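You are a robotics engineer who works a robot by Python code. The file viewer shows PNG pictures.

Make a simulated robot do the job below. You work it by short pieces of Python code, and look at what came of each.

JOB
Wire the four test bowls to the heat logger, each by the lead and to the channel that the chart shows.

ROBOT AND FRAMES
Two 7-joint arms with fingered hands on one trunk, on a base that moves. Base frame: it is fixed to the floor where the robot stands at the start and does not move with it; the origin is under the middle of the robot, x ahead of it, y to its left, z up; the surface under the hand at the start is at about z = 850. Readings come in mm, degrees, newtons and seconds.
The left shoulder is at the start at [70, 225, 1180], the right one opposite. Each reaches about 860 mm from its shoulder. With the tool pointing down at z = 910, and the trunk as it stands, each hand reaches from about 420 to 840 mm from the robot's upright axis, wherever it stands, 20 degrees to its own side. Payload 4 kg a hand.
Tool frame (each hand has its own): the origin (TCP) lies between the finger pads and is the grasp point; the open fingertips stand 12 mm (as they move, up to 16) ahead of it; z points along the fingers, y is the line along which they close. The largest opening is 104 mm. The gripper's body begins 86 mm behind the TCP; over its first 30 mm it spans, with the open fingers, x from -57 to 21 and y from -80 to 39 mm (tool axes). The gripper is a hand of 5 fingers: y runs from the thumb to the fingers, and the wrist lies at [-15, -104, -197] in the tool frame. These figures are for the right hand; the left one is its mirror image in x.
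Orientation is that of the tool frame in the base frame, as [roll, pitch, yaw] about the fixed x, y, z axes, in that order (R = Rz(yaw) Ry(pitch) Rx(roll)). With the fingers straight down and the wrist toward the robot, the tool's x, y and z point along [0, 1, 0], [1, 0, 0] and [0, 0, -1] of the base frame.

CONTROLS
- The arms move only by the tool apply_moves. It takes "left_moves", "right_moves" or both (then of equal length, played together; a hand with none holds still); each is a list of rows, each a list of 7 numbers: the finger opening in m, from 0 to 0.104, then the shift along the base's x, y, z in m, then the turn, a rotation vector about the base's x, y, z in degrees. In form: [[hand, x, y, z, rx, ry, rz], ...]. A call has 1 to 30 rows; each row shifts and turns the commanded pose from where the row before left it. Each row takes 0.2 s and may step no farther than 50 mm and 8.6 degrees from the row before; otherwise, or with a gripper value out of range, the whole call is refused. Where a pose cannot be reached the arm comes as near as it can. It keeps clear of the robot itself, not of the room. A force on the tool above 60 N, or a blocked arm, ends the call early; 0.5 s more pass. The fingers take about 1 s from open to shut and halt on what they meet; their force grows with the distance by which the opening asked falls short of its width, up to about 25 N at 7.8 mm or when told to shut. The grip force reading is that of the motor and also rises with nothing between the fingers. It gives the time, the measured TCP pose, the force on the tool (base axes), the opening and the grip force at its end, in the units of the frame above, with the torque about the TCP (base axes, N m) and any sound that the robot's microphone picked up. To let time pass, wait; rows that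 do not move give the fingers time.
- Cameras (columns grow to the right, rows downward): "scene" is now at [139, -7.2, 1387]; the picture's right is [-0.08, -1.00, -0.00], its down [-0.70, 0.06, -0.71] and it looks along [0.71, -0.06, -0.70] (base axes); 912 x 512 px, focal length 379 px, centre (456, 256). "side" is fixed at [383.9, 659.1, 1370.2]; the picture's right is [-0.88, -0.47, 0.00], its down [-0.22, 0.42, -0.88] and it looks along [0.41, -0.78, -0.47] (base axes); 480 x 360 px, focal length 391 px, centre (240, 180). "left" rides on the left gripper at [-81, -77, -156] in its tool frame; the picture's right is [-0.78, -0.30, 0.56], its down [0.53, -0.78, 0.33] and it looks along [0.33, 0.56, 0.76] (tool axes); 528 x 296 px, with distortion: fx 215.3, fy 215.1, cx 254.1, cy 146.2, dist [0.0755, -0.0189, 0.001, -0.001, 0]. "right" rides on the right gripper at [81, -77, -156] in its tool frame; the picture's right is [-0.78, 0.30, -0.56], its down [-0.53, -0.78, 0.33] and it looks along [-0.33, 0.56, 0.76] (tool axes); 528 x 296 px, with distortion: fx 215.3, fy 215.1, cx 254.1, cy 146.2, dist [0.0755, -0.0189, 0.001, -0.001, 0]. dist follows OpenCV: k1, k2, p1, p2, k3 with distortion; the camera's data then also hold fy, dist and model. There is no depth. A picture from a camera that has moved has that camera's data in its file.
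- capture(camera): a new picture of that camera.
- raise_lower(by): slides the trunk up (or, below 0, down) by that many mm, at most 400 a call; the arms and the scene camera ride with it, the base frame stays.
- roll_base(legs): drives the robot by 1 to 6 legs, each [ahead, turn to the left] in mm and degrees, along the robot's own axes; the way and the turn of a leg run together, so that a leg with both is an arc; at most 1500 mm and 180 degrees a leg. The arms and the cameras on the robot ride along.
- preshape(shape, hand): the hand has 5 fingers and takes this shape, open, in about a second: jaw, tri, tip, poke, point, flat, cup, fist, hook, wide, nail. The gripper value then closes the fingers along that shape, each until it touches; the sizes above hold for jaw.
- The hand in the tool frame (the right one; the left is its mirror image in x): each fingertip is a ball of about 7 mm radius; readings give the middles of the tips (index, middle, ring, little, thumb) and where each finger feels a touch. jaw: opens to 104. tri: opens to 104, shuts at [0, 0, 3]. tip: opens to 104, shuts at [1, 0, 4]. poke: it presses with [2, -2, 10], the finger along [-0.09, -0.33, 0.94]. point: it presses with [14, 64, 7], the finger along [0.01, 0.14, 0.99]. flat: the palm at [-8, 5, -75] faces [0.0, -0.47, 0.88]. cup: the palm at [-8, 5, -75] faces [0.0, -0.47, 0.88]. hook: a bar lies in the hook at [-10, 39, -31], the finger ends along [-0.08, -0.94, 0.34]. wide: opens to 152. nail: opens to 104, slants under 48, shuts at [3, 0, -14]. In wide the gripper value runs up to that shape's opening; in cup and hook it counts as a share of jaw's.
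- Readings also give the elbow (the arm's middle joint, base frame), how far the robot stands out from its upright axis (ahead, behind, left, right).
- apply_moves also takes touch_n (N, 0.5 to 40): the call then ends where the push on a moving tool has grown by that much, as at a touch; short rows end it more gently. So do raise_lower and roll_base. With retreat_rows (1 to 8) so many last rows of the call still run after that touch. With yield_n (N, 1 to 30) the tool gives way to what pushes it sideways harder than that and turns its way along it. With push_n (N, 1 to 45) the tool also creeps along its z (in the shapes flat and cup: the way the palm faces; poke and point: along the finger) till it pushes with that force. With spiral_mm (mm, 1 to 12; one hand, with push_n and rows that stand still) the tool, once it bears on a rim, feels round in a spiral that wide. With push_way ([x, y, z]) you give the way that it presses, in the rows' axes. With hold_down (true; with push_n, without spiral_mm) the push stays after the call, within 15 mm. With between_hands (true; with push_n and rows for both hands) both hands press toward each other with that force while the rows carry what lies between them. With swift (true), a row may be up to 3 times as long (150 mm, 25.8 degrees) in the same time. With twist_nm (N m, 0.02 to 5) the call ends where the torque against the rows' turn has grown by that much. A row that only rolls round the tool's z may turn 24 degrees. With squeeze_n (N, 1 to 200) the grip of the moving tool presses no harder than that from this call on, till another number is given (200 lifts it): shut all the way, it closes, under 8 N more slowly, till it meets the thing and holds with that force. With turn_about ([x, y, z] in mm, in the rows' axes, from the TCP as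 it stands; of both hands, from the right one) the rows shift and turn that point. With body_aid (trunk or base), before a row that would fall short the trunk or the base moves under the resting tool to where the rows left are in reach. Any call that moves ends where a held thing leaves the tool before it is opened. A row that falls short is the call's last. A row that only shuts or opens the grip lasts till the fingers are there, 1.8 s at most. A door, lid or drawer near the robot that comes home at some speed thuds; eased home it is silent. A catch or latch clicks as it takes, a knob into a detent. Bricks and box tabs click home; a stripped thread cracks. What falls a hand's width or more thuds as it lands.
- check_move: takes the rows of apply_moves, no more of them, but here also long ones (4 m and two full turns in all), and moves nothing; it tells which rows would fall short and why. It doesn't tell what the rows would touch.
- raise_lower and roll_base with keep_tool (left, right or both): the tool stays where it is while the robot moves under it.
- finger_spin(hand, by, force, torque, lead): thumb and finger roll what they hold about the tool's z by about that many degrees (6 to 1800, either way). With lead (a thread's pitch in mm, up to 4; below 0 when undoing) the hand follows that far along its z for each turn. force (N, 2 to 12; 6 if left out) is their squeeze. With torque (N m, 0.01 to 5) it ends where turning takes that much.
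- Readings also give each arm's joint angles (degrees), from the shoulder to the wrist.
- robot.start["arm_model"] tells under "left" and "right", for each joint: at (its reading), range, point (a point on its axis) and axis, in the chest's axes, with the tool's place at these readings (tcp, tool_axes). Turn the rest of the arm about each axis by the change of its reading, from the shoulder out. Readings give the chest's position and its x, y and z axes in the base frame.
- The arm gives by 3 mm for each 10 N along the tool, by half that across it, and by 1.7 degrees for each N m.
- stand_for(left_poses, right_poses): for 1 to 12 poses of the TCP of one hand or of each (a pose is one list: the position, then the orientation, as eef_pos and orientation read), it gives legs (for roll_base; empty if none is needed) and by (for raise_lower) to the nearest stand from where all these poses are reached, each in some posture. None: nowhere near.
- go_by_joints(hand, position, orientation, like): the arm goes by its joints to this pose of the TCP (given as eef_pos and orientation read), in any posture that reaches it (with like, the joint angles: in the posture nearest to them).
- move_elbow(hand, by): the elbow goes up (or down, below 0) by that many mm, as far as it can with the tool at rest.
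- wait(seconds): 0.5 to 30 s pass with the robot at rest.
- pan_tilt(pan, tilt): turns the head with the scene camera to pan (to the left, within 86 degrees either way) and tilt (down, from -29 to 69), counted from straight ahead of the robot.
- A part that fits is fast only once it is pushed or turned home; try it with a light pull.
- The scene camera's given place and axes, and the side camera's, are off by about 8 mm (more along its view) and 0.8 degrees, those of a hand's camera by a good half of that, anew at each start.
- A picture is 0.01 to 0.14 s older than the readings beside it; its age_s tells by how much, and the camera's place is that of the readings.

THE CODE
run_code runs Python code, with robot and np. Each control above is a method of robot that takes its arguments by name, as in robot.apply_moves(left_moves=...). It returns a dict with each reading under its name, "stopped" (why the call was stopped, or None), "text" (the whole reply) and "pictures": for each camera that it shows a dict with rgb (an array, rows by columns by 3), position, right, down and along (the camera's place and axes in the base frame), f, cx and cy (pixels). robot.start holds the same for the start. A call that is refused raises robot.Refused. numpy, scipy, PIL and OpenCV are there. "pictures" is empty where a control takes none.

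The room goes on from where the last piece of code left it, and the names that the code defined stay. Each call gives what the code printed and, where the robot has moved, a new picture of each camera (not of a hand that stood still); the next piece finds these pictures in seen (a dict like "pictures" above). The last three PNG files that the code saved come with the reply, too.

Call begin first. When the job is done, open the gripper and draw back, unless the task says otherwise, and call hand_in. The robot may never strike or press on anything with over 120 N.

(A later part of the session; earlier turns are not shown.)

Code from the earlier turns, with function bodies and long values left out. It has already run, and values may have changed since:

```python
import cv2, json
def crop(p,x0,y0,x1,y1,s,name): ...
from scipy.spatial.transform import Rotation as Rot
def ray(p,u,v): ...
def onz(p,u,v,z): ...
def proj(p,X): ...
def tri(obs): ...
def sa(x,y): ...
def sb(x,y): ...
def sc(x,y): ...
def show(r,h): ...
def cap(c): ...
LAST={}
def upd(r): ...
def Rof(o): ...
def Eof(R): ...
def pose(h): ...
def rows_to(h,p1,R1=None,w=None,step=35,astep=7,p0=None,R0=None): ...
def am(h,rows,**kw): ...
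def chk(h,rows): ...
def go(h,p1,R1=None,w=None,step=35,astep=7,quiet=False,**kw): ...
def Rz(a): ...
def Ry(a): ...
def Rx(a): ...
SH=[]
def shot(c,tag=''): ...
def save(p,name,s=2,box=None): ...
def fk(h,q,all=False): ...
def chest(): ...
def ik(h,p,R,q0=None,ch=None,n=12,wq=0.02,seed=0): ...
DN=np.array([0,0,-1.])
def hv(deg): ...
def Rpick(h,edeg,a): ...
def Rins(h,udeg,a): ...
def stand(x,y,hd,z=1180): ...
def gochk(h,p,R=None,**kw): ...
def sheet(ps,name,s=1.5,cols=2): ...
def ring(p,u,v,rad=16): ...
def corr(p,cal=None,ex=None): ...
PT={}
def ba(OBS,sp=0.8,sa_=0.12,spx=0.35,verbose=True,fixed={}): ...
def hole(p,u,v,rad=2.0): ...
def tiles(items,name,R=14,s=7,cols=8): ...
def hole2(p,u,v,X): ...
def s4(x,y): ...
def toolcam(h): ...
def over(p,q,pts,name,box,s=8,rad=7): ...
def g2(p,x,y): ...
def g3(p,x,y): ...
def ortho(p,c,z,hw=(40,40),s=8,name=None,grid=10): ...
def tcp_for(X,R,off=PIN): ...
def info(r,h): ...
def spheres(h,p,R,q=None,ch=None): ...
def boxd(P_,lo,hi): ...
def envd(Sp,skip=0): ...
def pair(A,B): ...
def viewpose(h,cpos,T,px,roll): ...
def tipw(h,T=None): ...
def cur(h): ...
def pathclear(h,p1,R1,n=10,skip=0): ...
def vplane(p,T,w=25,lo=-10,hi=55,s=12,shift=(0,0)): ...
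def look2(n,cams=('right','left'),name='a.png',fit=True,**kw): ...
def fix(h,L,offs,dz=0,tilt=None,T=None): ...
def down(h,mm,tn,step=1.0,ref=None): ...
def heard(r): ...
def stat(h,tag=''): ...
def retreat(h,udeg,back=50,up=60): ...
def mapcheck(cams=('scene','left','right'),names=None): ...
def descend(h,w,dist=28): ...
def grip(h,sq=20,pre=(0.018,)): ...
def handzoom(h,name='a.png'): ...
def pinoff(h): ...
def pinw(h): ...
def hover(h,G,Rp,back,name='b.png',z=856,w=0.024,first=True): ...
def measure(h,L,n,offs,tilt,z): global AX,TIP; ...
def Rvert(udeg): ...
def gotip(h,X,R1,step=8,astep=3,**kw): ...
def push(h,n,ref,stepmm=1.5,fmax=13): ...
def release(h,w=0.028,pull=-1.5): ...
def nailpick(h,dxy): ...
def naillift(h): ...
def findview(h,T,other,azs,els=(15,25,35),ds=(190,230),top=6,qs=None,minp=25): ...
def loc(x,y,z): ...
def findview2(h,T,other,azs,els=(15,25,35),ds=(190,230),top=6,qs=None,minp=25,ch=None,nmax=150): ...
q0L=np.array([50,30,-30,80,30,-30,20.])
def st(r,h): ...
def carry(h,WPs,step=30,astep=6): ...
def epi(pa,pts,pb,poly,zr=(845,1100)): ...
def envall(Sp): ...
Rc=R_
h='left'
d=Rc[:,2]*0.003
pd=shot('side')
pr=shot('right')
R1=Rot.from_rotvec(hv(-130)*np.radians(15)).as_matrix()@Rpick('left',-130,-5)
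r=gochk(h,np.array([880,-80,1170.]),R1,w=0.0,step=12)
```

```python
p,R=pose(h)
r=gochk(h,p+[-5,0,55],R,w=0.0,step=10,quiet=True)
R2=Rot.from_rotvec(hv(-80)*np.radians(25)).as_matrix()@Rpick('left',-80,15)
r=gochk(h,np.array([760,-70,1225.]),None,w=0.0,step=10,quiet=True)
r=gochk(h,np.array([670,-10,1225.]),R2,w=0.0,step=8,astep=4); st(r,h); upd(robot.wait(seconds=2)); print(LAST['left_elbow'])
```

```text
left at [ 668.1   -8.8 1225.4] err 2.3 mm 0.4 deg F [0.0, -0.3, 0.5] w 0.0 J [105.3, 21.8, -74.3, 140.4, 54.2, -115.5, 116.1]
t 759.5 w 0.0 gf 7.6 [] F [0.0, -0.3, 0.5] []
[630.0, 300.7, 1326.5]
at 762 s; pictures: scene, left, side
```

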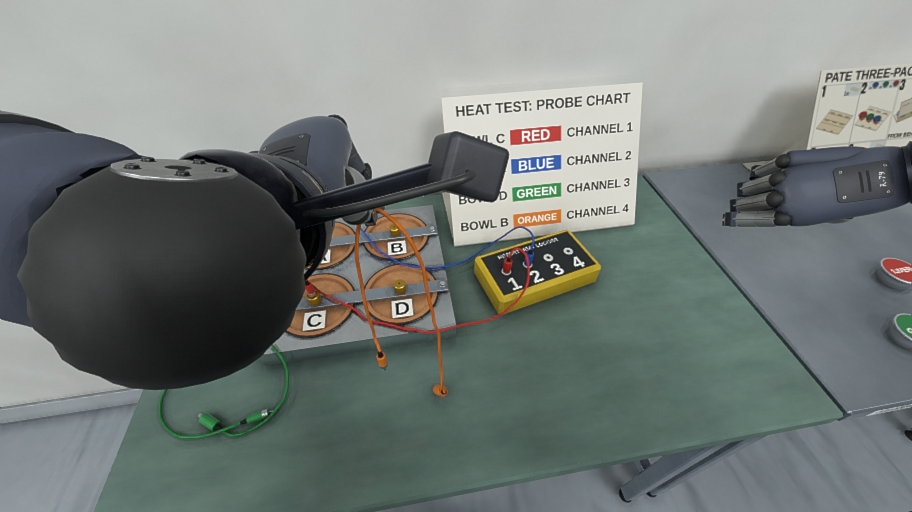

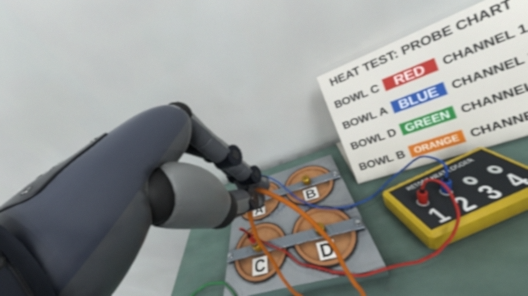

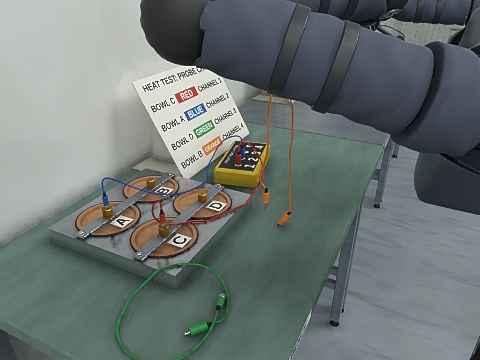

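```python
ps=shot('scene'); pd=shot('side'); save(ps,'a.png',8,(350,320,470,420)); save(pd,'b.png',8,(240,160,320,240))
print(tri([(corr(ps),381,359),(corr(pd),266.5,196)]), tri([(corr(ps),440,391),(corr(pd),284,219)]))
SL=cur('left')
for X in ([672,0,950],[720,-100,950],[730,-200,950]):
    for u in (-20,5,30):
        Ri=Rins('right',u,40); s=ik('right',X,Ri)[0]; S=spheres('right',np.array(X),Ri,s[2]); print(X,u,s,envall(S),pair(S,SL))
```

```text
(array([661.58,  18.24, 957.92]), [0.5, 0.5]) (array([647.91, -60.42, 857.35]), [0.7, 0.7])
[672, 0, 950] -20 (np.float64(0.0), 14, array([ 25.,  16., -70., 130., -16., -84., -13.]), array([ 473., -328.,  953.])) {} 134
[672, 0, 950] 5 (np.float64(0.0), 11, array([ 53.,  35., -89., 133.,   6., -57.,  -4.]), array([ 557., -426., 1073.])) {} 139
[672, 0, 950] 30 (np.float64(0.0), 18, array([  27.,   34.,  -53.,  126., -126.,   51.,  107.]), array([ 470., -428.,  998.])) {} 146
[720, -100, 950] -20 (np.float64(0.0), 10, array([ 38.,  40., -72., 134.,  -2., -71.,  -1.]), array([ 498., -451., 1036.])) {} 154
[720, -100, 950] 5 (np.float64(0.0), 13, array([   7.,   29.,  -27.,  131., -142.,   60.,  113.]), array([ 383., -407.,  954.])) {} 168
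[720, -100, 950] 30 (np.float64(0.0), 24, array([ 38.,  54., -58., 120., -95.,  37.,  87.]), array([ 467., -512., 1086.])) {} 179
[730, -200, 950] -20 (np.float64(0.0), 8, array([ 35.,  61., -66., 136.,   4., -52.,   0.]), array([ 438., -534., 1103.])) {} 205
[730, -200, 950] 5 (np.float64(0.0), 16, array([   4.,   53.,  -21.,  128., -120.,   43.,  107.]), array([ 363., -513., 1039.])) {} 219
[730, -200, 950] 30 (np.float64(0.0), 29, array([ 29.,  66., -46., 115., -70.,  41.,  60.]), array([ 415., -550., 1119.])) {} 237
at 766 s; pictures: a.png, b.png
```

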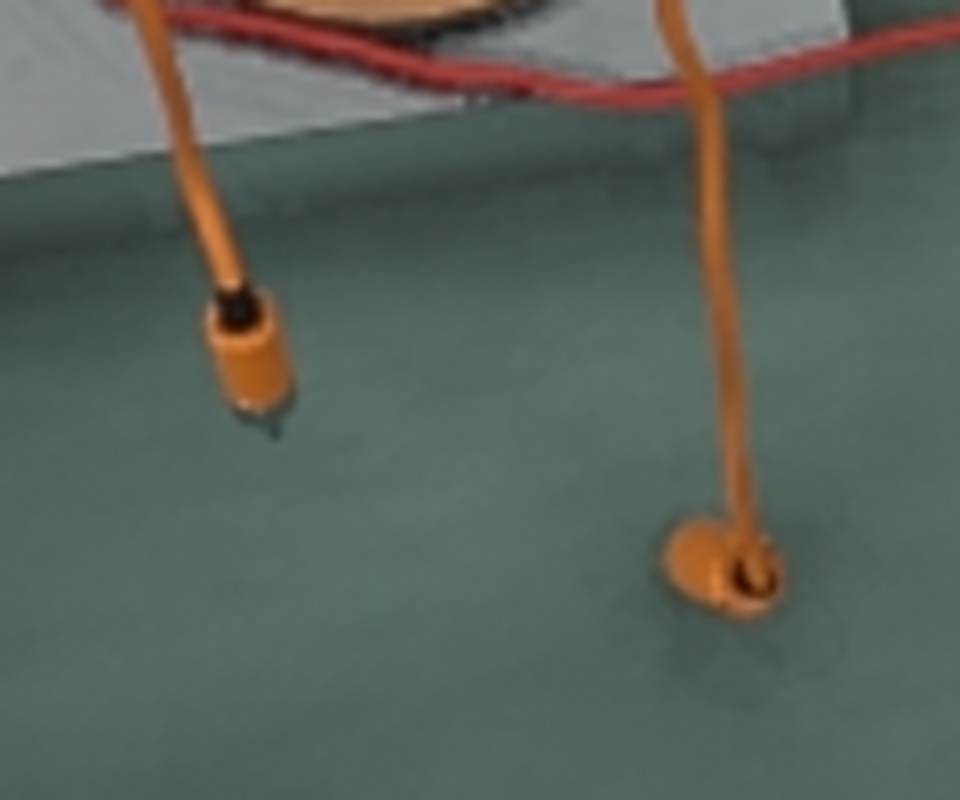

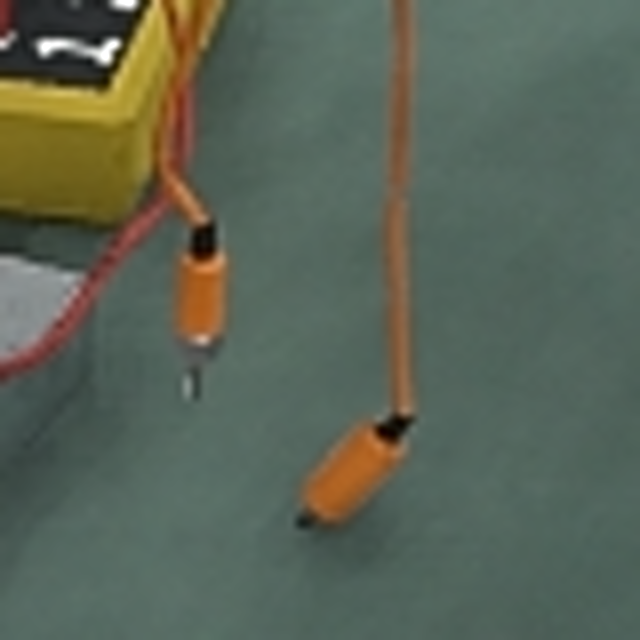

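```python
Ri=Rins('right',5,40); pp=PT['B']+[0,0,18]
for ch_ in [stand(262,-30,0,1240),stand(262,-30,-10,1240),stand(200,-30,0,1240),stand(200,-30,-10,1200)]:
    s=ik('right',pp,Ri,ch=ch_)[0]; oth=spheres('right',pp,Ri,s[2],ch_); print(ch_[0],Eof(ch_[1]).round(),s)
    VB=findview2('left',PT['B']+[0,0,10],oth,azs=(104,112,120,128),els=(20,27,33),ds=(220,260,300),top=4,qs=q0L,ch=ch_,minp=20)
```

```text
[ 262.  -30. 1240.] [0. 0. 0.] (np.float64(0.0), 40, array([  64.,   17.,  -75.,   65., -108.,   27.,  108.]), array([ 623., -331., 1103.]))
0 (112, 33, 220, (450, 150), 0) [1013.   10. 1072.] [140. -54.  -1.] 22 [ 78.  14. -80.  24. -17.  69.  30.] (42, 'redC') 56
1 (104, 20, 260, (450, 150), 20) [ 956.   62. 1085.] [128. -76.  -7.] 19 [ 75.  18. -72.  21. -18.  93.   5.] (67, 'blueA') 52
2 (104, 20, 260, (400, 60), 20) [1027.   88. 1074.] [134. -70.  11.] 32 [ 71.  24. -67.  34. -21.  65.  14.] (58, 'blueA') 76
3 (104, 20, 260, (400, 60), 40) [ 987.   73. 1088.] [-167.  -88.  -55.] 47 [ 72.  31. -76.  49. -14.  62.  -5.] (67, 'redC') 55
1069 candidates
[ 262.  -30. 1240.] [  0.   0. -10.] (np.float64(0.0), 23, array([ 69.,  -0., -83.,  48., -86.,  25.,  89.]), array([ 600., -297., 1125.]))
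0 (112, 33, 220, (470, 240), -20) [ 990.   -2. 1077.] [128. -43.  -2.] 30 [ 76.  29. -81.  32.  -7.  78.  37.] (44, 'redC') 49
1 (112, 33, 220, (450, 150), 0) [1013.   10. 1072.] [140. -54.  -1.] 48 [ 75.  37. -79.  50. -15.  58.  32.] (42, 'redC') 56
2 (104, 20, 260, (450, 150), 0) [ 998.   74. 1081.] [118. -58.  10.] 29 [ 71.  35. -74.  31.  -6.  84.  21.] (58, 'blueA') 75
3 (104, 20, 260, (450, 150), 20) [ 956.   62. 1085.] [128. -76.  -7.] 33 [ 68.  41. -68.  47. -16.  82.   8.] (67, 'blueA') 52
1188 candidates
[ 200.  -30. 1240.] [0. 0. 0.] (np.float64(0.0), 27, array([ 68.,   4., -70.,  37., -82.,  29.,  75.]), array([ 578., -262., 1121.]))
0 (104, 27, 260, (470, 70), 80) [ 876.   46. 1087.] [ -78.  -56. -170.] 26 [ 77.  22. -79.  34. -25.  89. -38.] (50, 'redC') 53
1 (104, 33, 260, (470, 70), 80) [ 880.   29. 1094.] [ -89.  -56. -161.] 28 [ 80.  21. -80.  34. -29.  87. -32.] (66, 'redC') 53
2 (112, 27, 260, (400, 60), 40) [ 984.   53. 1096.] [-151.  -81.  -63.] 35 [ 75.  22. -69.  37. -30.  58.   5.] (48, 'redC') 51
3 (112, 27, 260, (470, 70), 40) [ 961.   51. 1116.] [163. -86. -25.] 29 [ 75.  20. -68.  31. -23.  70.   0.] (48, 'redC') 71
752 candidates
[ 200.  -30. 1200.] [  0.   0. -10.] (np.float64(8.0), 2, array([  74.,  -21.,  -30.,    7., -105.,   39.,   54.]), array([ 545., -191., 1133.]))
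0 (104, 20, 260, (400, 60), 40) [ 987.   73. 1088.] [-167.  -88.  -55.] 37 [ 72.  36. -62.  39. -24.  70.   1.] (67, 'redC') 55
1 (104, 20, 260, (470, 70), 40) [ 964.   76. 1107.] [ 55. -85.  74.] 28 [ 74.  34. -65.  30. -15.  84.  -2.] (68, 'redC') 74
2 (104, 20, 260, (470, 70), 60) [ 915.   66. 1100.] [-54. -73. 176.] 32 [ 72.  41. -69.  45. -16.  83. -20.] (66, 'redC') 62
3 (104, 27, 260, (400, 60), 40) [ 992.   53. 1096.] [-151.  -81.  -71.] 38 [ 77.  35. -67.  40. -29.  67.   7.] (70, 'blueA') 55
987 candidates
at 766 s; pictures: none, as the robot has not moved
```

```python
ch_=stand(262,-30,0,1240); s=ik('right',pp,Ri,ch=ch_)[0]; oth=spheres('right',pp,Ri,s[2],ch_)
VB=findview2('left',PT['B']+[0,0,10],oth,azs=(104,),els=(20,),ds=(260,),top=4,qs=q0L,ch=ch_,minp=20)
r=upd(robot.roll_base(legs=[[-90,0]],keep_tool='left')); bx,by,bh=r['robot x, y, heading']; print(r['stopped'],bx,by,bh,pose('left')[0],r['left_joint angles'])
upd(robot.preshape(shape='tip',hand='right')); am('right',[[0.03,0,0,0,0,0,0]]*4)
ps=shot('scene'); pd=shot('side'); print(pose('right')[0])
```

```text
0 (104, 20, 260, (450, 150), 20) [ 956.   62. 1085.] [128. -76.  -7.] 19 [ 75.  18. -72.  21. -18.  93.   5.] (67, 'blueA') 52
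1 (104, 20, 260, (400, 60), 20) [1027.   88. 1074.] [134. -70.  11.] 32 [ 71.  24. -67.  34. -21.  65.  14.] (58, 'blueA') 76
2 (104, 20, 260, (400, 60), 40) [ 987.   73. 1088.] [-167.  -88.  -55.] 47 [ 72.  31. -76.  49. -14.  62.  -5.] (67, 'redC') 55
3 (104, 20, 260, (470, 70), 20) [1010.   90. 1099.] [108. -69.  30.] 24 [ 71.  21. -65.  26. -14.  77.  11.] (65, 'redC') 91
18 candidates
None 171.4 -29.1 0.4 [ 667.8   -8.3 1225.8] [102.9, 27.4, -79.2, 127.6, 45.3, -100.5, 103.4]
[ 606.5 -456.5 1131.4]
at 774 s; pictures: scene, right, side
```

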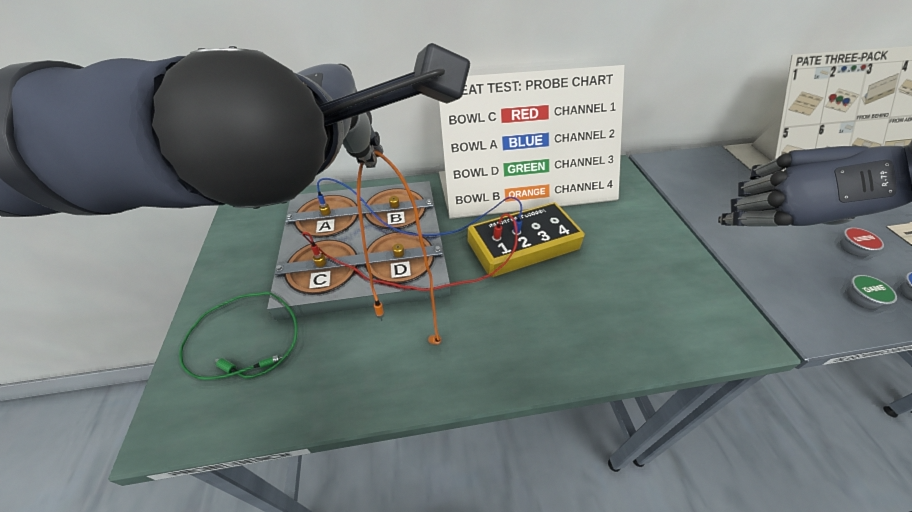

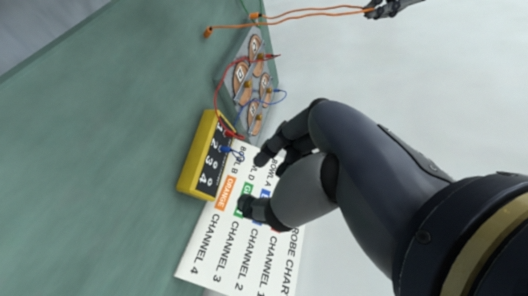

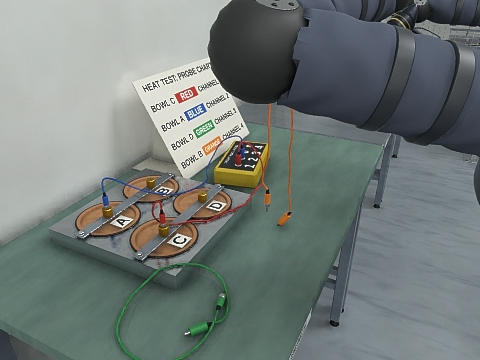

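```python
def seq(h,WPs,w,step=30,astep=6,check=True,**kw):
    rows=[];rc=[];p0,R0=pose(h)
    for p_,R_ in WPs:
        p_=np.array(p_,float); rows+=rows_to(h,p_,R_,w,step,astep,p0=p0,R0=R0); rc+=rows_to(h,p_,R_,w,70,15,p0=p0,R0=R0); p0,R0=p_,R_
    if check:
        t=chk(h,rc[:30])['text']
        if 'every row is in reach' not in t: print('NOT OK',t[:600]); return None
    r=am(h,rows,**kw); p,R=pose(h); print(h,'at',p,'err %.1f %.1f'%(np.linalg.norm(p-p0),np.degrees(Rot.from_matrix(R0@R.T).magnitude())),'J',r[h+'_joint angles']); return r
def plancheck(h,WPs,n=3):
    o=cur('left' if h=='right' else 'right'); q=np.array(LAST[h+'_joint angles']); p0,R0=pose(h)
    for p_,R_ in WPs:
        p_=np.array(p_,float); rv=Rot.from_matrix(R_@R0.T).as_rotvec(); worst={}; pm=999; mg=99
        for t in np.linspace(0,1,n+1)[1:]:
            p=p0+(p_-p0)*t; R=Rot.from_rotvec(rv*t).as_matrix()@R0; s=ik(h,p,R,q)[0]; q=s[2]; S=spheres(h,p,R,q); pm=min(pm,pair(S,o)); mg=min(mg,s[1] if s[0]<1 else -s[0])
            for k,v in envall(S).items(): worst[k]=min(v,worst.get(k,99))
        print(p_.round(),'margin',mg,q,'pair',pm,worst); p0,R0=p_,R_
Ri=Rins('right',5,40)
WPs=[([565,-300,950],Rins('right',10,80)),([555,-20,920],Rins('right',5,75)),([590,12,965],Ri)]
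plancheck('right',WPs)
r=seq('right',WPs,0.03)
upd(robot.wait(seconds=0.5)); pr=shot('right'); pd=shot('side'); ps=shot('scene'); save(pr,'a.png',2.5)
```

```text
[ 565. -300.  950.] margin 25 [ 31.  76. -42. 117. 107. -64. -76.] pair 289 {}
[555. -20. 920.] margin 17 [ 55.  36. -79. 123.  56. -58. -15.] pair 132 {}
[590.  12. 965.] margin 12 [ 35.  29. -69. 132.  12. -63. -25.] pair 141 {}
right at [589.3  12.4 963.4] err 1.8 0.3 J [45.2, 31.0, -78.3, 132.0, 10.5, -60.9, -14.5]
at 783 s; pictures: scene, right, side, a.png
```

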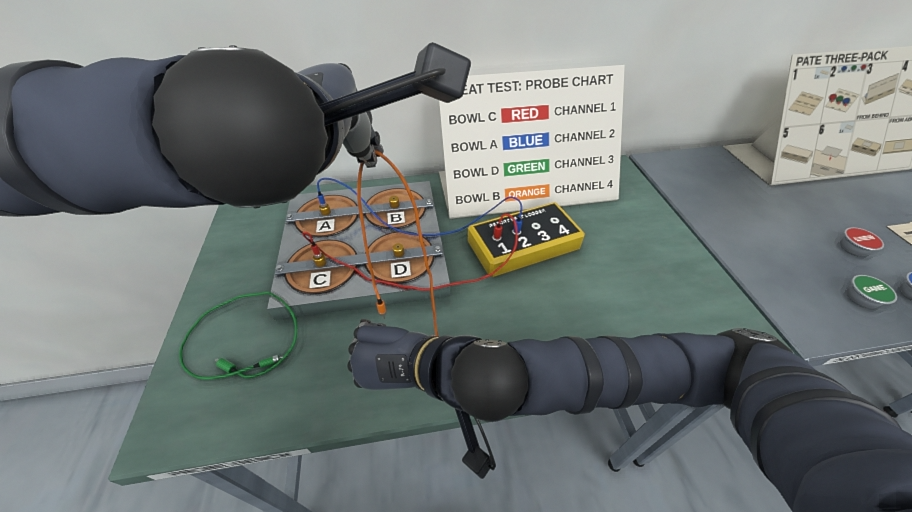

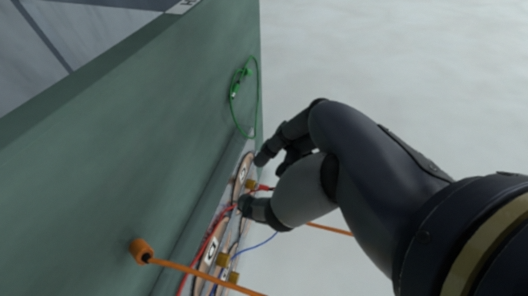

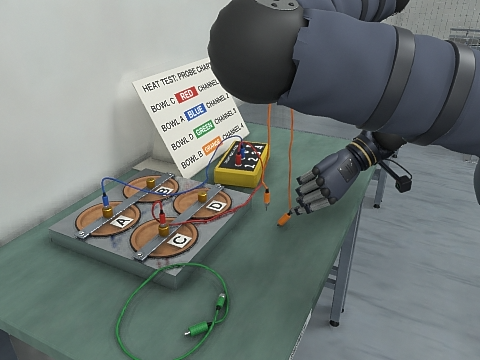

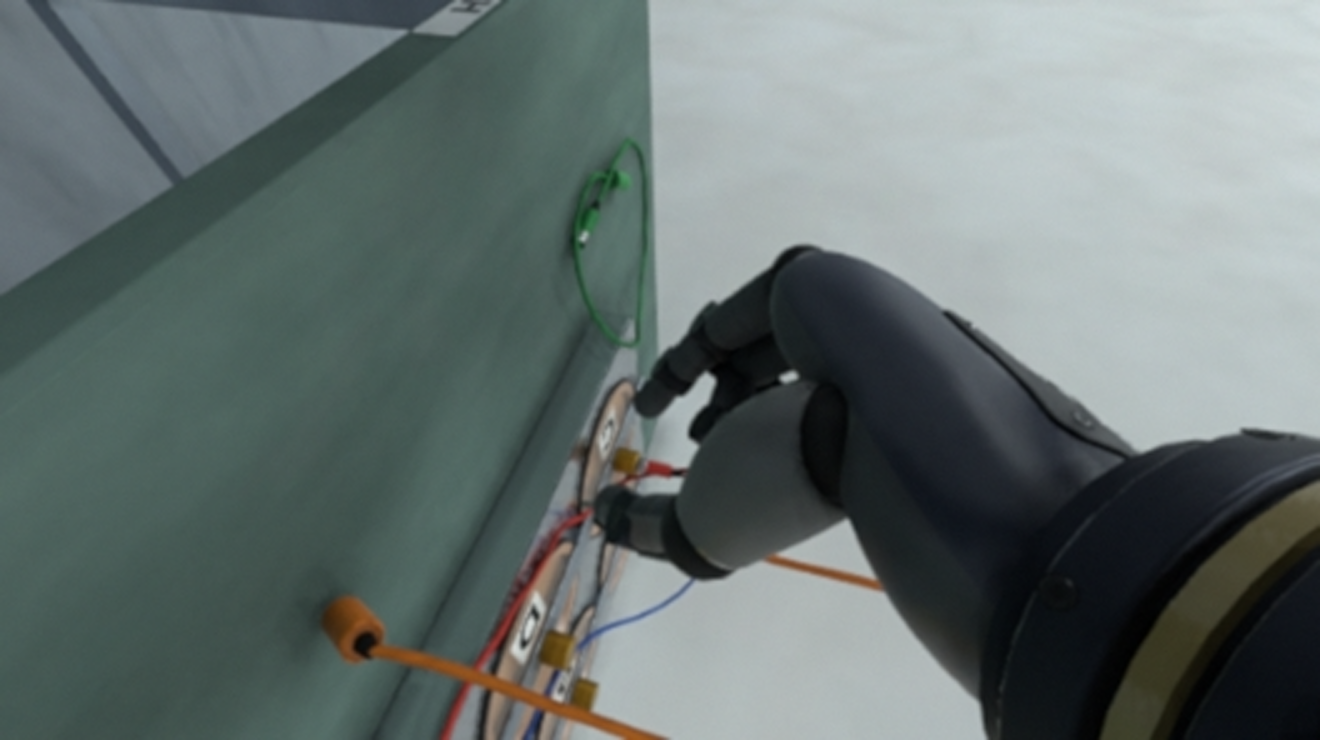

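```python
def ocent(p,uv,rad=9):
    u,v=int(round(uv[0])),int(round(uv[1])); im=p['rgb'][v-rad:v+rad+1,u-rad:u+rad+1].astype(float)
    m=((im[...,0]-im[...,2]>70)&(im[...,0]>1.25*im[...,1])).astype(np.uint8); m=cv2.morphologyEx(m,cv2.MORPH_OPEN,np.ones((4,4),np.uint8))
    ys,xs=np.nonzero(m); return (xs.mean()+u-rad,ys.mean()+v-rad) if len(xs) else None
Xp=np.array([661.6,18.2,958])
for i in range(7):
    upd(robot.wait(seconds=0.7)); ps=shot('scene'); pd=shot('side')
    a=ocent(ps,proj(corr(ps),Xp)[0]); b=ocent(pd,proj(corr(pd),Xp)[0]); print(LAST['time_s'],np.round(a,1),np.round(b,1),tri([(corr(ps),*a),(corr(pd),*b)]))
save(ps,'a.png',10,(355,280,410,335)); save(pd,'b.png',10,(245,170,300,225))
```

```text
783.3 [381.8 308.7] [267.5 198. ] (array([659.29,  17.13, 952.92]), [0.2, 0.2])
784.0 [381.7 308.8] [267.5 198. ] (array([659.21,  17.34, 953.07]), [0.2, 0.2])
784.7 [381.7 308.8] [267.4 198. ] (array([659.38,  17.36, 952.94]), [0.1, 0.1])
785.4 [381.8 308.7] [267.5 198.4] (array([659.46,  17.21, 952.3 ]), [0.5, 0.5])
786.1 [381.7 308.7] [267.4 198. ] (array([659.44,  17.3 , 952.92]), [0.2, 0.2])
786.8 [381.7 308.8] [267.4 198. ] (array([659.38,  17.36, 952.94]), [0.1, 0.1])
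787.5 [381.7 308.8] [267.4 198. ] (array([659.38,  17.36, 952.94]), [0.1, 0.1])
at 787 s; pictures: scene, side, a.png, b.png
```

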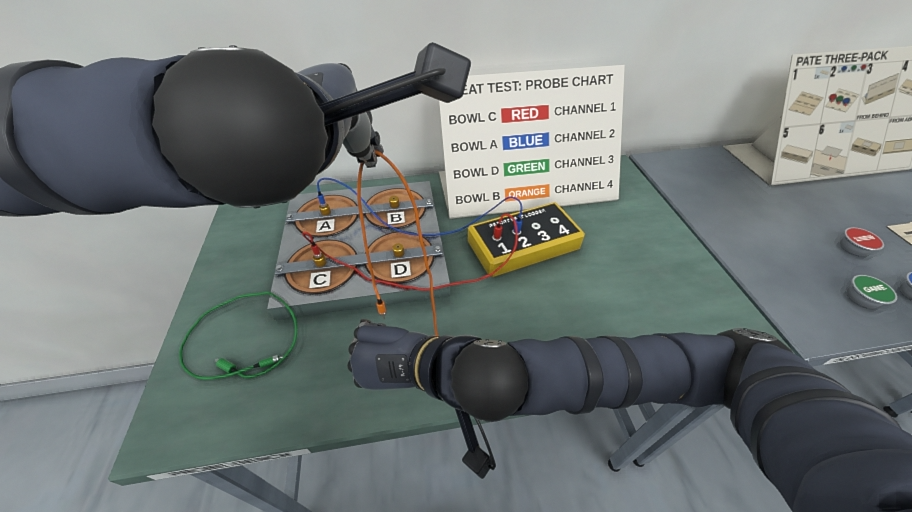

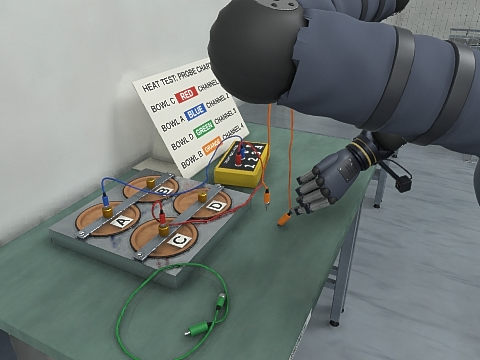

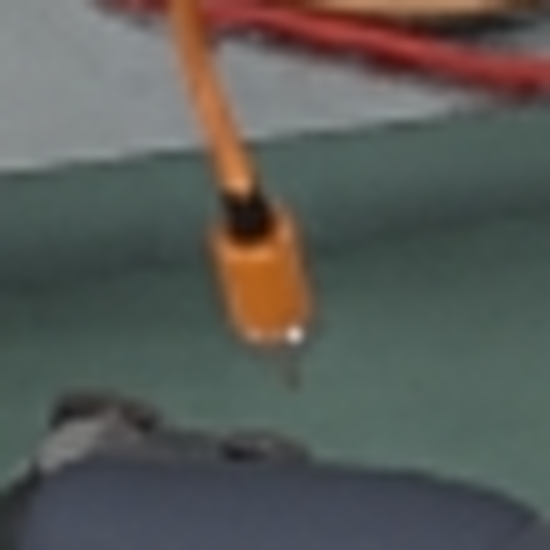

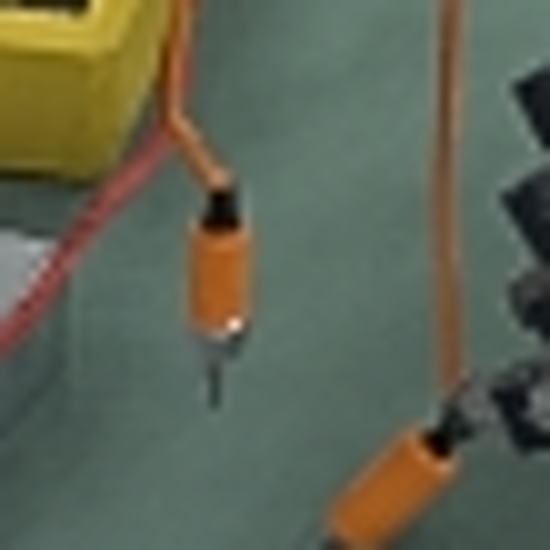

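```python
Xt,_=tri([(corr(ps),383.85,318.35),(corr(pd),265.85,210.55)]); Xb,_2=tri([(corr(ps),378.65,299.15),(corr(pd),266.95,188.35)]); ax=(Xt-Xb)/np.linalg.norm(Xt-Xb); print(Xt,Xb,_,_2,ax,np.linalg.norm(Xt-Xb))
Xc=Xt-ax*30; print(Xc)
h='right'; AX=np.array([np.cos(np.radians(40)),0,np.sin(np.radians(40))])
Rg=Rot.from_rotvec(np.cross(DN,ax)).as_matrix()@Rins('right',5,40)
PC=np.array([0.8,0,3.0])
r=seq(h,[(Xc-Rg@PC-hv(5)*25,Rg),(Xc-Rg@PC-hv(5)*2,Rg)],0.03,step=10,astep=3)
upd(robot.wait(seconds=0.7)); pr=handzoom(h); pd=shot('side'); save(pd,'b.png',10,(245,160,320,225)); print(LAST['right_fingertips'])
p,R=pose(h); print('centre in tool',R.T@(Xc-p))
```

```text
[661.68  18.21 922.13] [660.82  18.62 976.4 ] [0.4, 0.4] [0.3, 0.3] [ 0.02 -0.01 -1.  ] 54.28237634352892
[661.2   18.44 952.13]
right at [658.2  18.6 956.2] err 1.8 0.4 J [50.5, 29.5, -76.9, 119.7, 18.5, -52.1, -19.0]
[[0.1, 21.0, 4.5], [-9.0, -4.0, -47.7], [-25.4, -7.2, -55.5], [-36.0, -8.3, -60.6], [0.2, -22.5, 3.4]]
centre in tool [ 1.03 -0.1   5.  ]
at 790 s; pictures: scene, right, side, a.png, b.png
```

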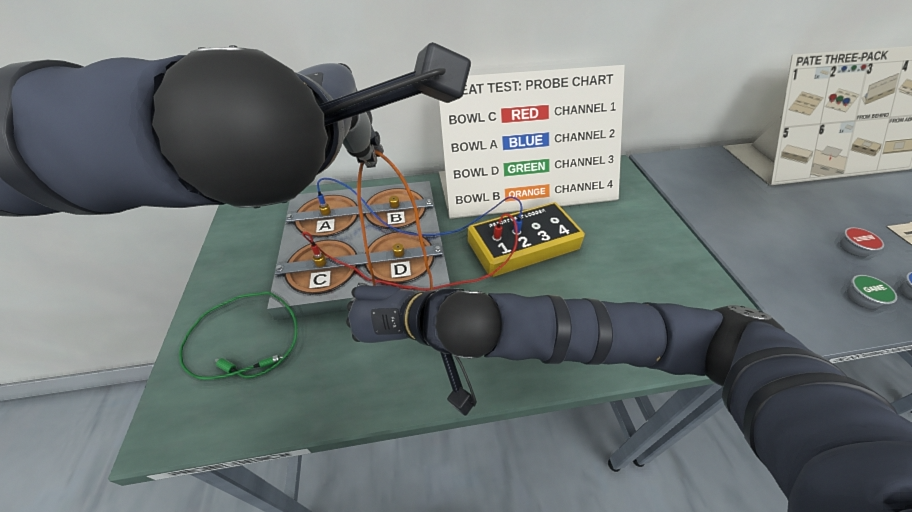

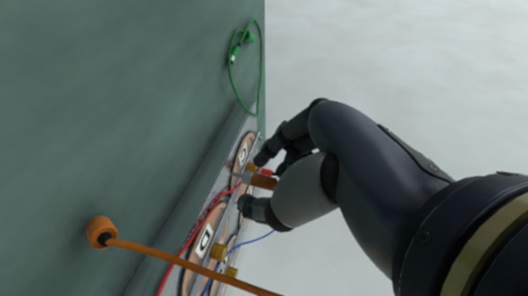

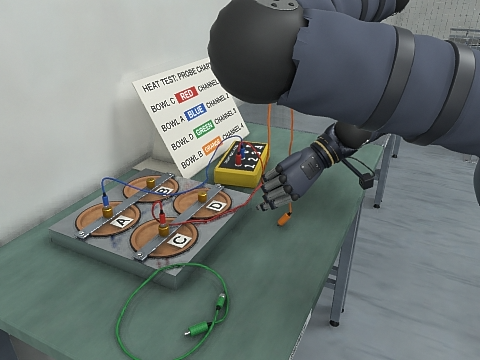

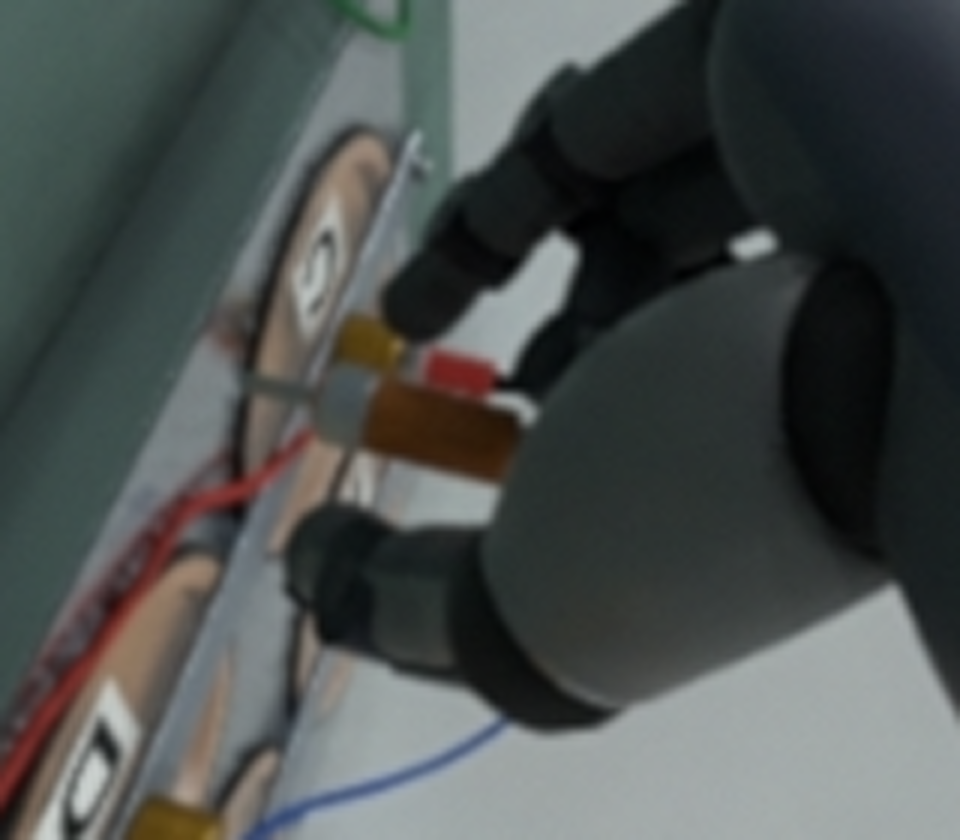

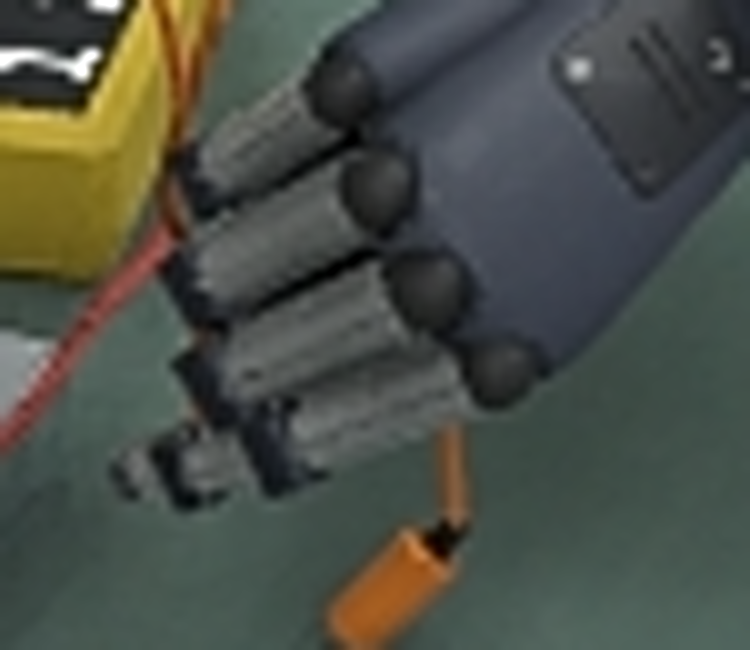

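```python
pd0=[p for p in SH if p['cam']=='side' and 787<p['last']['time_s']<788][-1]; ps0=[p for p in SH if p['cam']=='scene' and 787<p['last']['time_s']<788][-1]
print(proj(corr(pr),np.array([Xt,Xc,Xt-ax*14,Xt-ax*22])), 'seen tip',(230.4,172.6),'collar end',(190+367/6-.4,110+411/6-.4))
X2,res=tri([(corr(pr),230.4,172.6),(corr(pd0),265.85,210.55),(corr(ps0),383.85,318.35)]); print(X2,res,R.T@(X2-p),R.T@(X2-ax*29-p))
ft=np.array(LAST['right_fingertips']); print((proj(corr(pr),ft[[0,4]]@R.T+p)-[190,110]+.4)*6)
```

```text
[[221.76 172.55]
 [251.35 179.56]
 [235.33 175.75]
 [243.27 177.63]] seen tip (230.4, 172.6) collar end (250.76666666666665, 178.1)
[660.21  19.84 926.89] [3.6, 3.2, 2.4] [21.04  1.64 20.37] [-1.05  1.6   1.59]
[[415.33 310.84]
 [334.14 554.82]]
at 790 s; pictures: none, as the robot has not moved
```

```python
print('index in side',(proj(corr(pd),ft[[0]]@R.T+p)-[245,160]+.45)*10)
print(tri([(corr(pr),230.4,172.6),(corr(ps0),383.85,318.35)]),tri([(corr(pr),230.4,172.6),(corr(pd0),265.85,210.55)]))
ps=shot('scene'); save(ps,'a.png',5,(330,140,450,320)); save(ps0,'b.png',5,(330,140,450,320)); print(pose('left')[0],LAST['chest position'],ps0['last']['chest position'])
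```

```text
index in side [[182.   433.47]]
(array([655.25,  16.78, 932.52]), [0.2, 0.2]) (array([660.83,  21.89, 927.54]), [3.0, 3.0])
[ 667.9   -9.2 1224.5] [170.6, -31.1, 1242.3] [170.6, -31.1, 1242.3]
at 790 s; pictures: a.png, b.png
```

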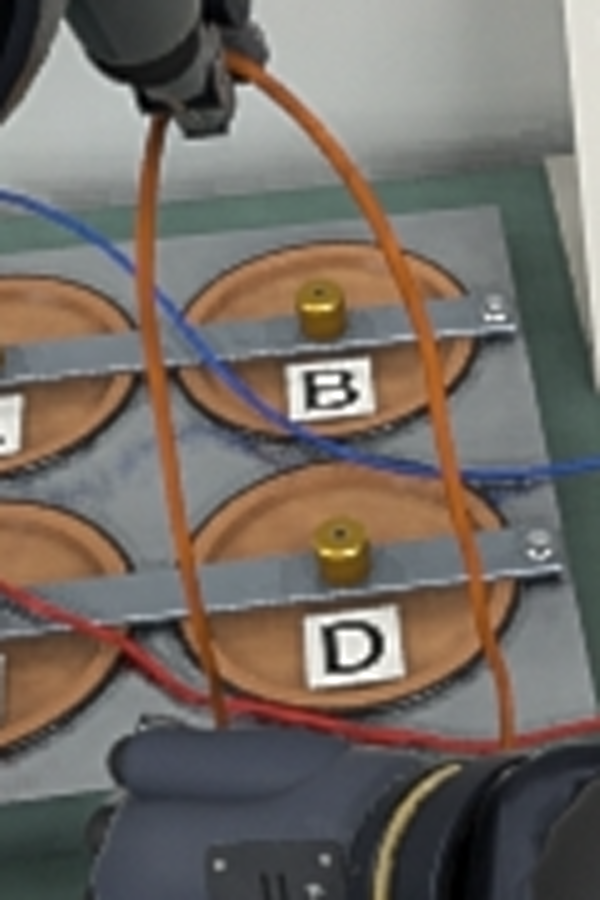

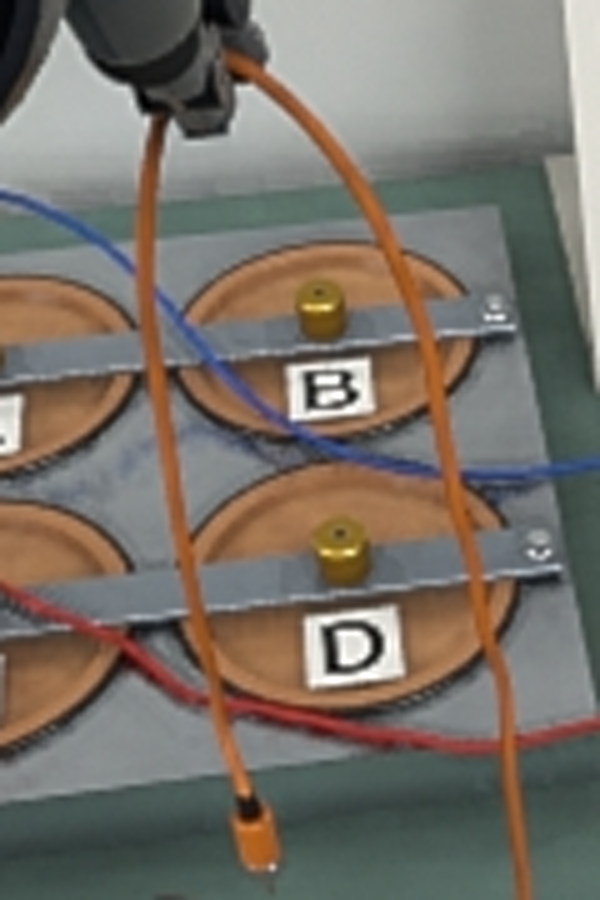

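```python
Xt,res=tri([(corr(pr),230.4,172.6),(corr(ps0),383.85,318.35),(corr(pd0),265.85+5.2,210.55-4.2)]); print(Xt,res)
Xc=Xt-ax*29.5; p,R=pose(h); print(R.T@(Xc-p))
r=go(h,Xc-R@PC,None,w=0.024,step=4); upd(robot.wait(seconds=0.6)); p,R=pose(h); print(R.T@(Xc-p)); pr=handzoom(h,'b.png')
r=am(h,[[0.018,0,0,0,0,0,0]]+[[0.0,0,0,0,0,0,0]]*4,squeeze_n=6)
def off(h):
    t=LAST.get(h+'_touch'); ft=np.array(LAST[h+'_fingertips'])
    if not(t and t[0] and t[4]): return None
    return ((np.array(t[0])+t[4])/2-(ft[0]+ft[4])/2).round(1), np.linalg.norm(ft[0]-ft[4]).round(1)
st(r,h); print(off(h)); handzoom(h);
```

```text
[652.39  15.64 934.11] [0.9, 1.7, 1.4]
[-1.79 -1.98 -9.6 ]
right at [650.6  16.3 966.5] err 0.8 mm 0.0 deg F [-0.1, 0.2, -0.9] w 22.6 J [50.8, 30.0, -76.5, 122.1, 18.7, -54.1, -18.5]
[ 1.49 -0.7   2.6 ]
STOP stopped in row 5 (right hand): the held thing left the tool; the commanded pose is now the measured one
t 794.6 w 0.0 gf 5.0 [] F [0.1, 0.4, 0.2] []
None
at 795 s; pictures: scene, right, side, b.png, a.png
```

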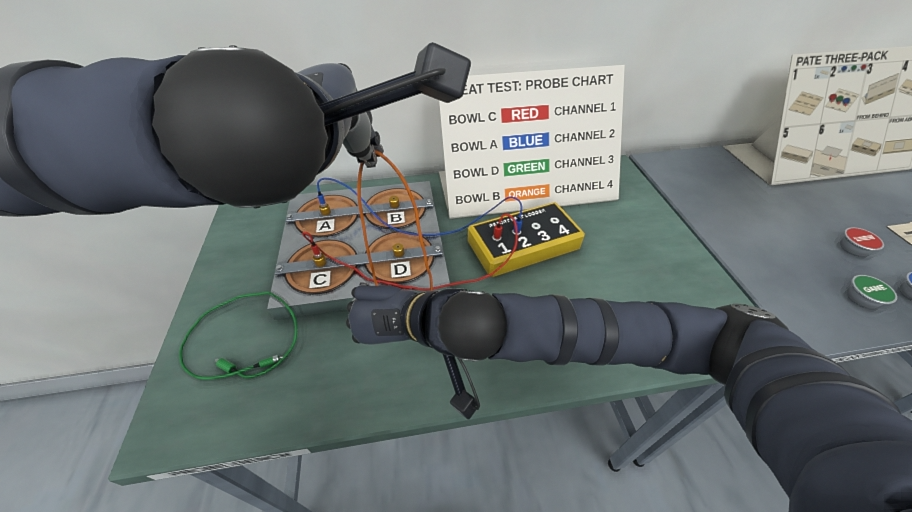

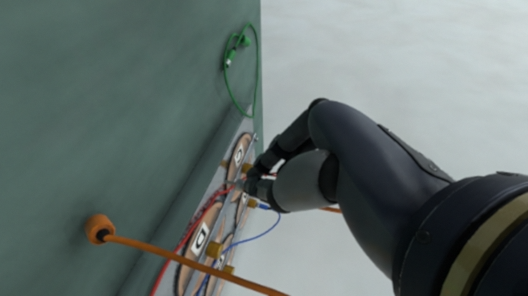

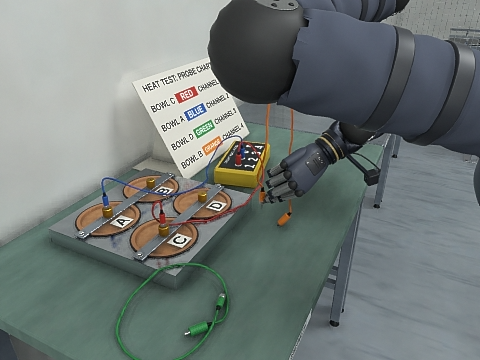

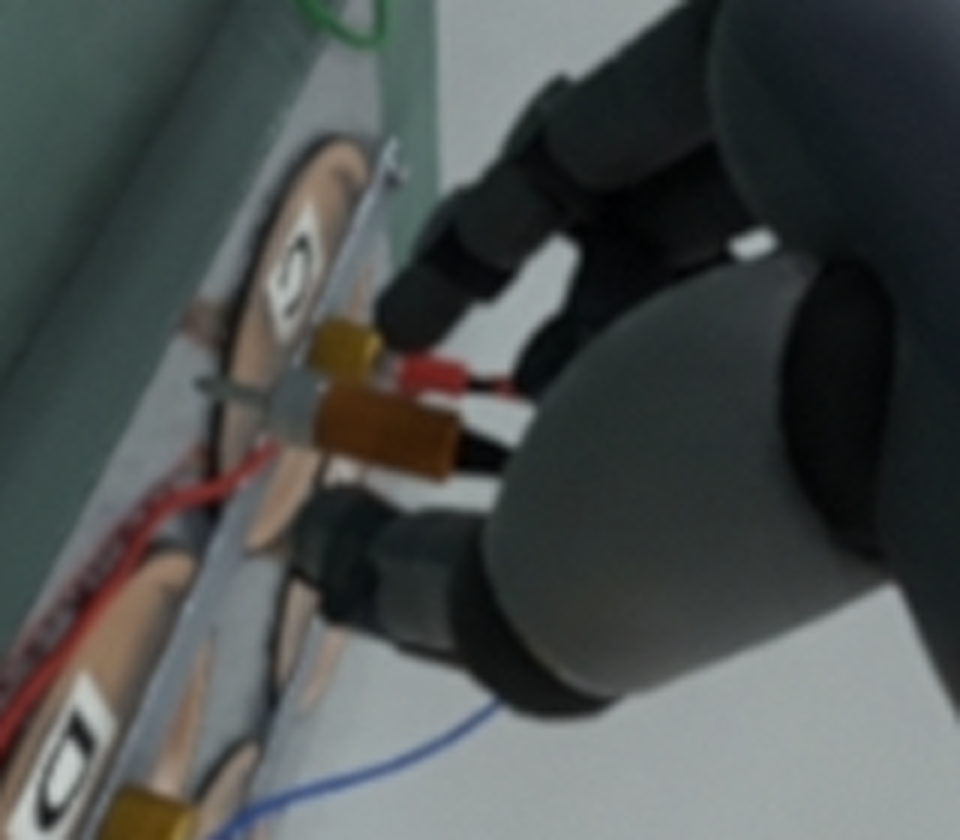

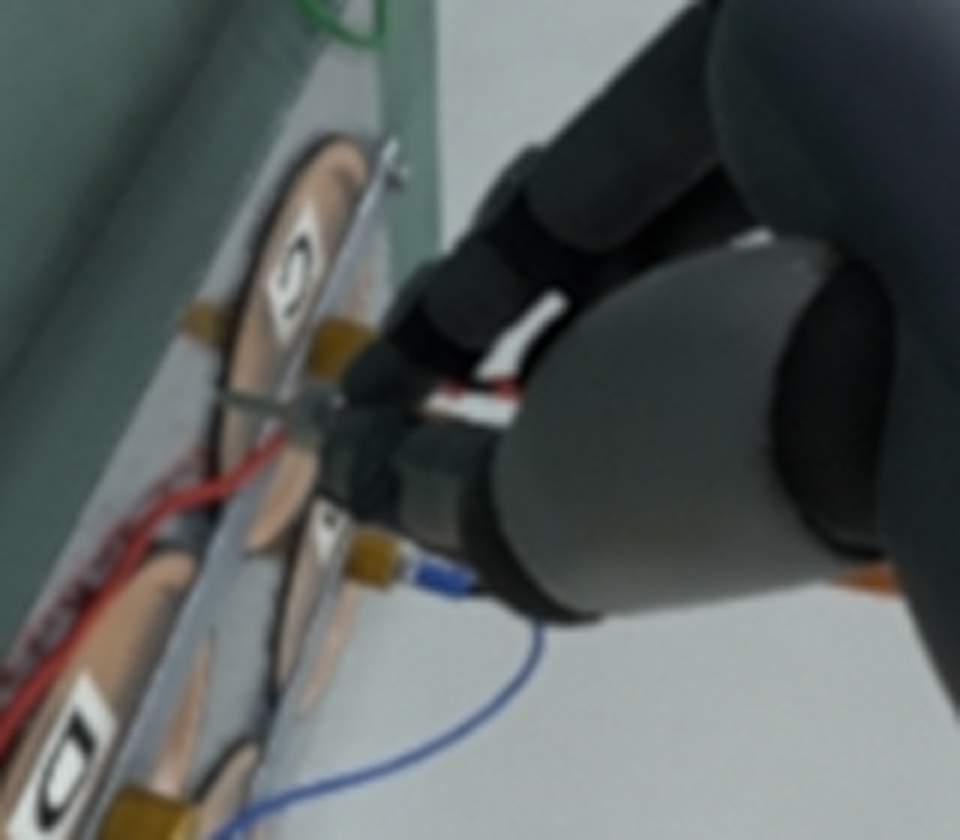

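```python
r=am(h,[[0.026,0,0,0,0,0,0]]*4); upd(robot.wait(seconds=2.5))
u=hv(5); r=am(h,[[0.024,*map(float,u*0.0025),0,0,0]]*2); upd(robot.wait(seconds=2.5)); handzoom(h,'b.png')
r=am(h,[[0.018,0,0,0,0,0,0]]+[[0.0,0,0,0,0,0,0]]*4,squeeze_n=6)
st(r,h); print(off(h),pose(h)[0]); handzoom(h);
```

```text
t 806.9 w 3.7 gf 5.9 [[1.8, 4.3, 4.0], None, None, None, [0.8, -7.4, 2.7]] F [-0.3, 0.3, 0.1] []
(array([ 0.1,  0.3, -0.7]), np.float64(21.3)) [655.   17.  966.9]
at 807 s; pictures: scene, right, side, b.png, a.png
```

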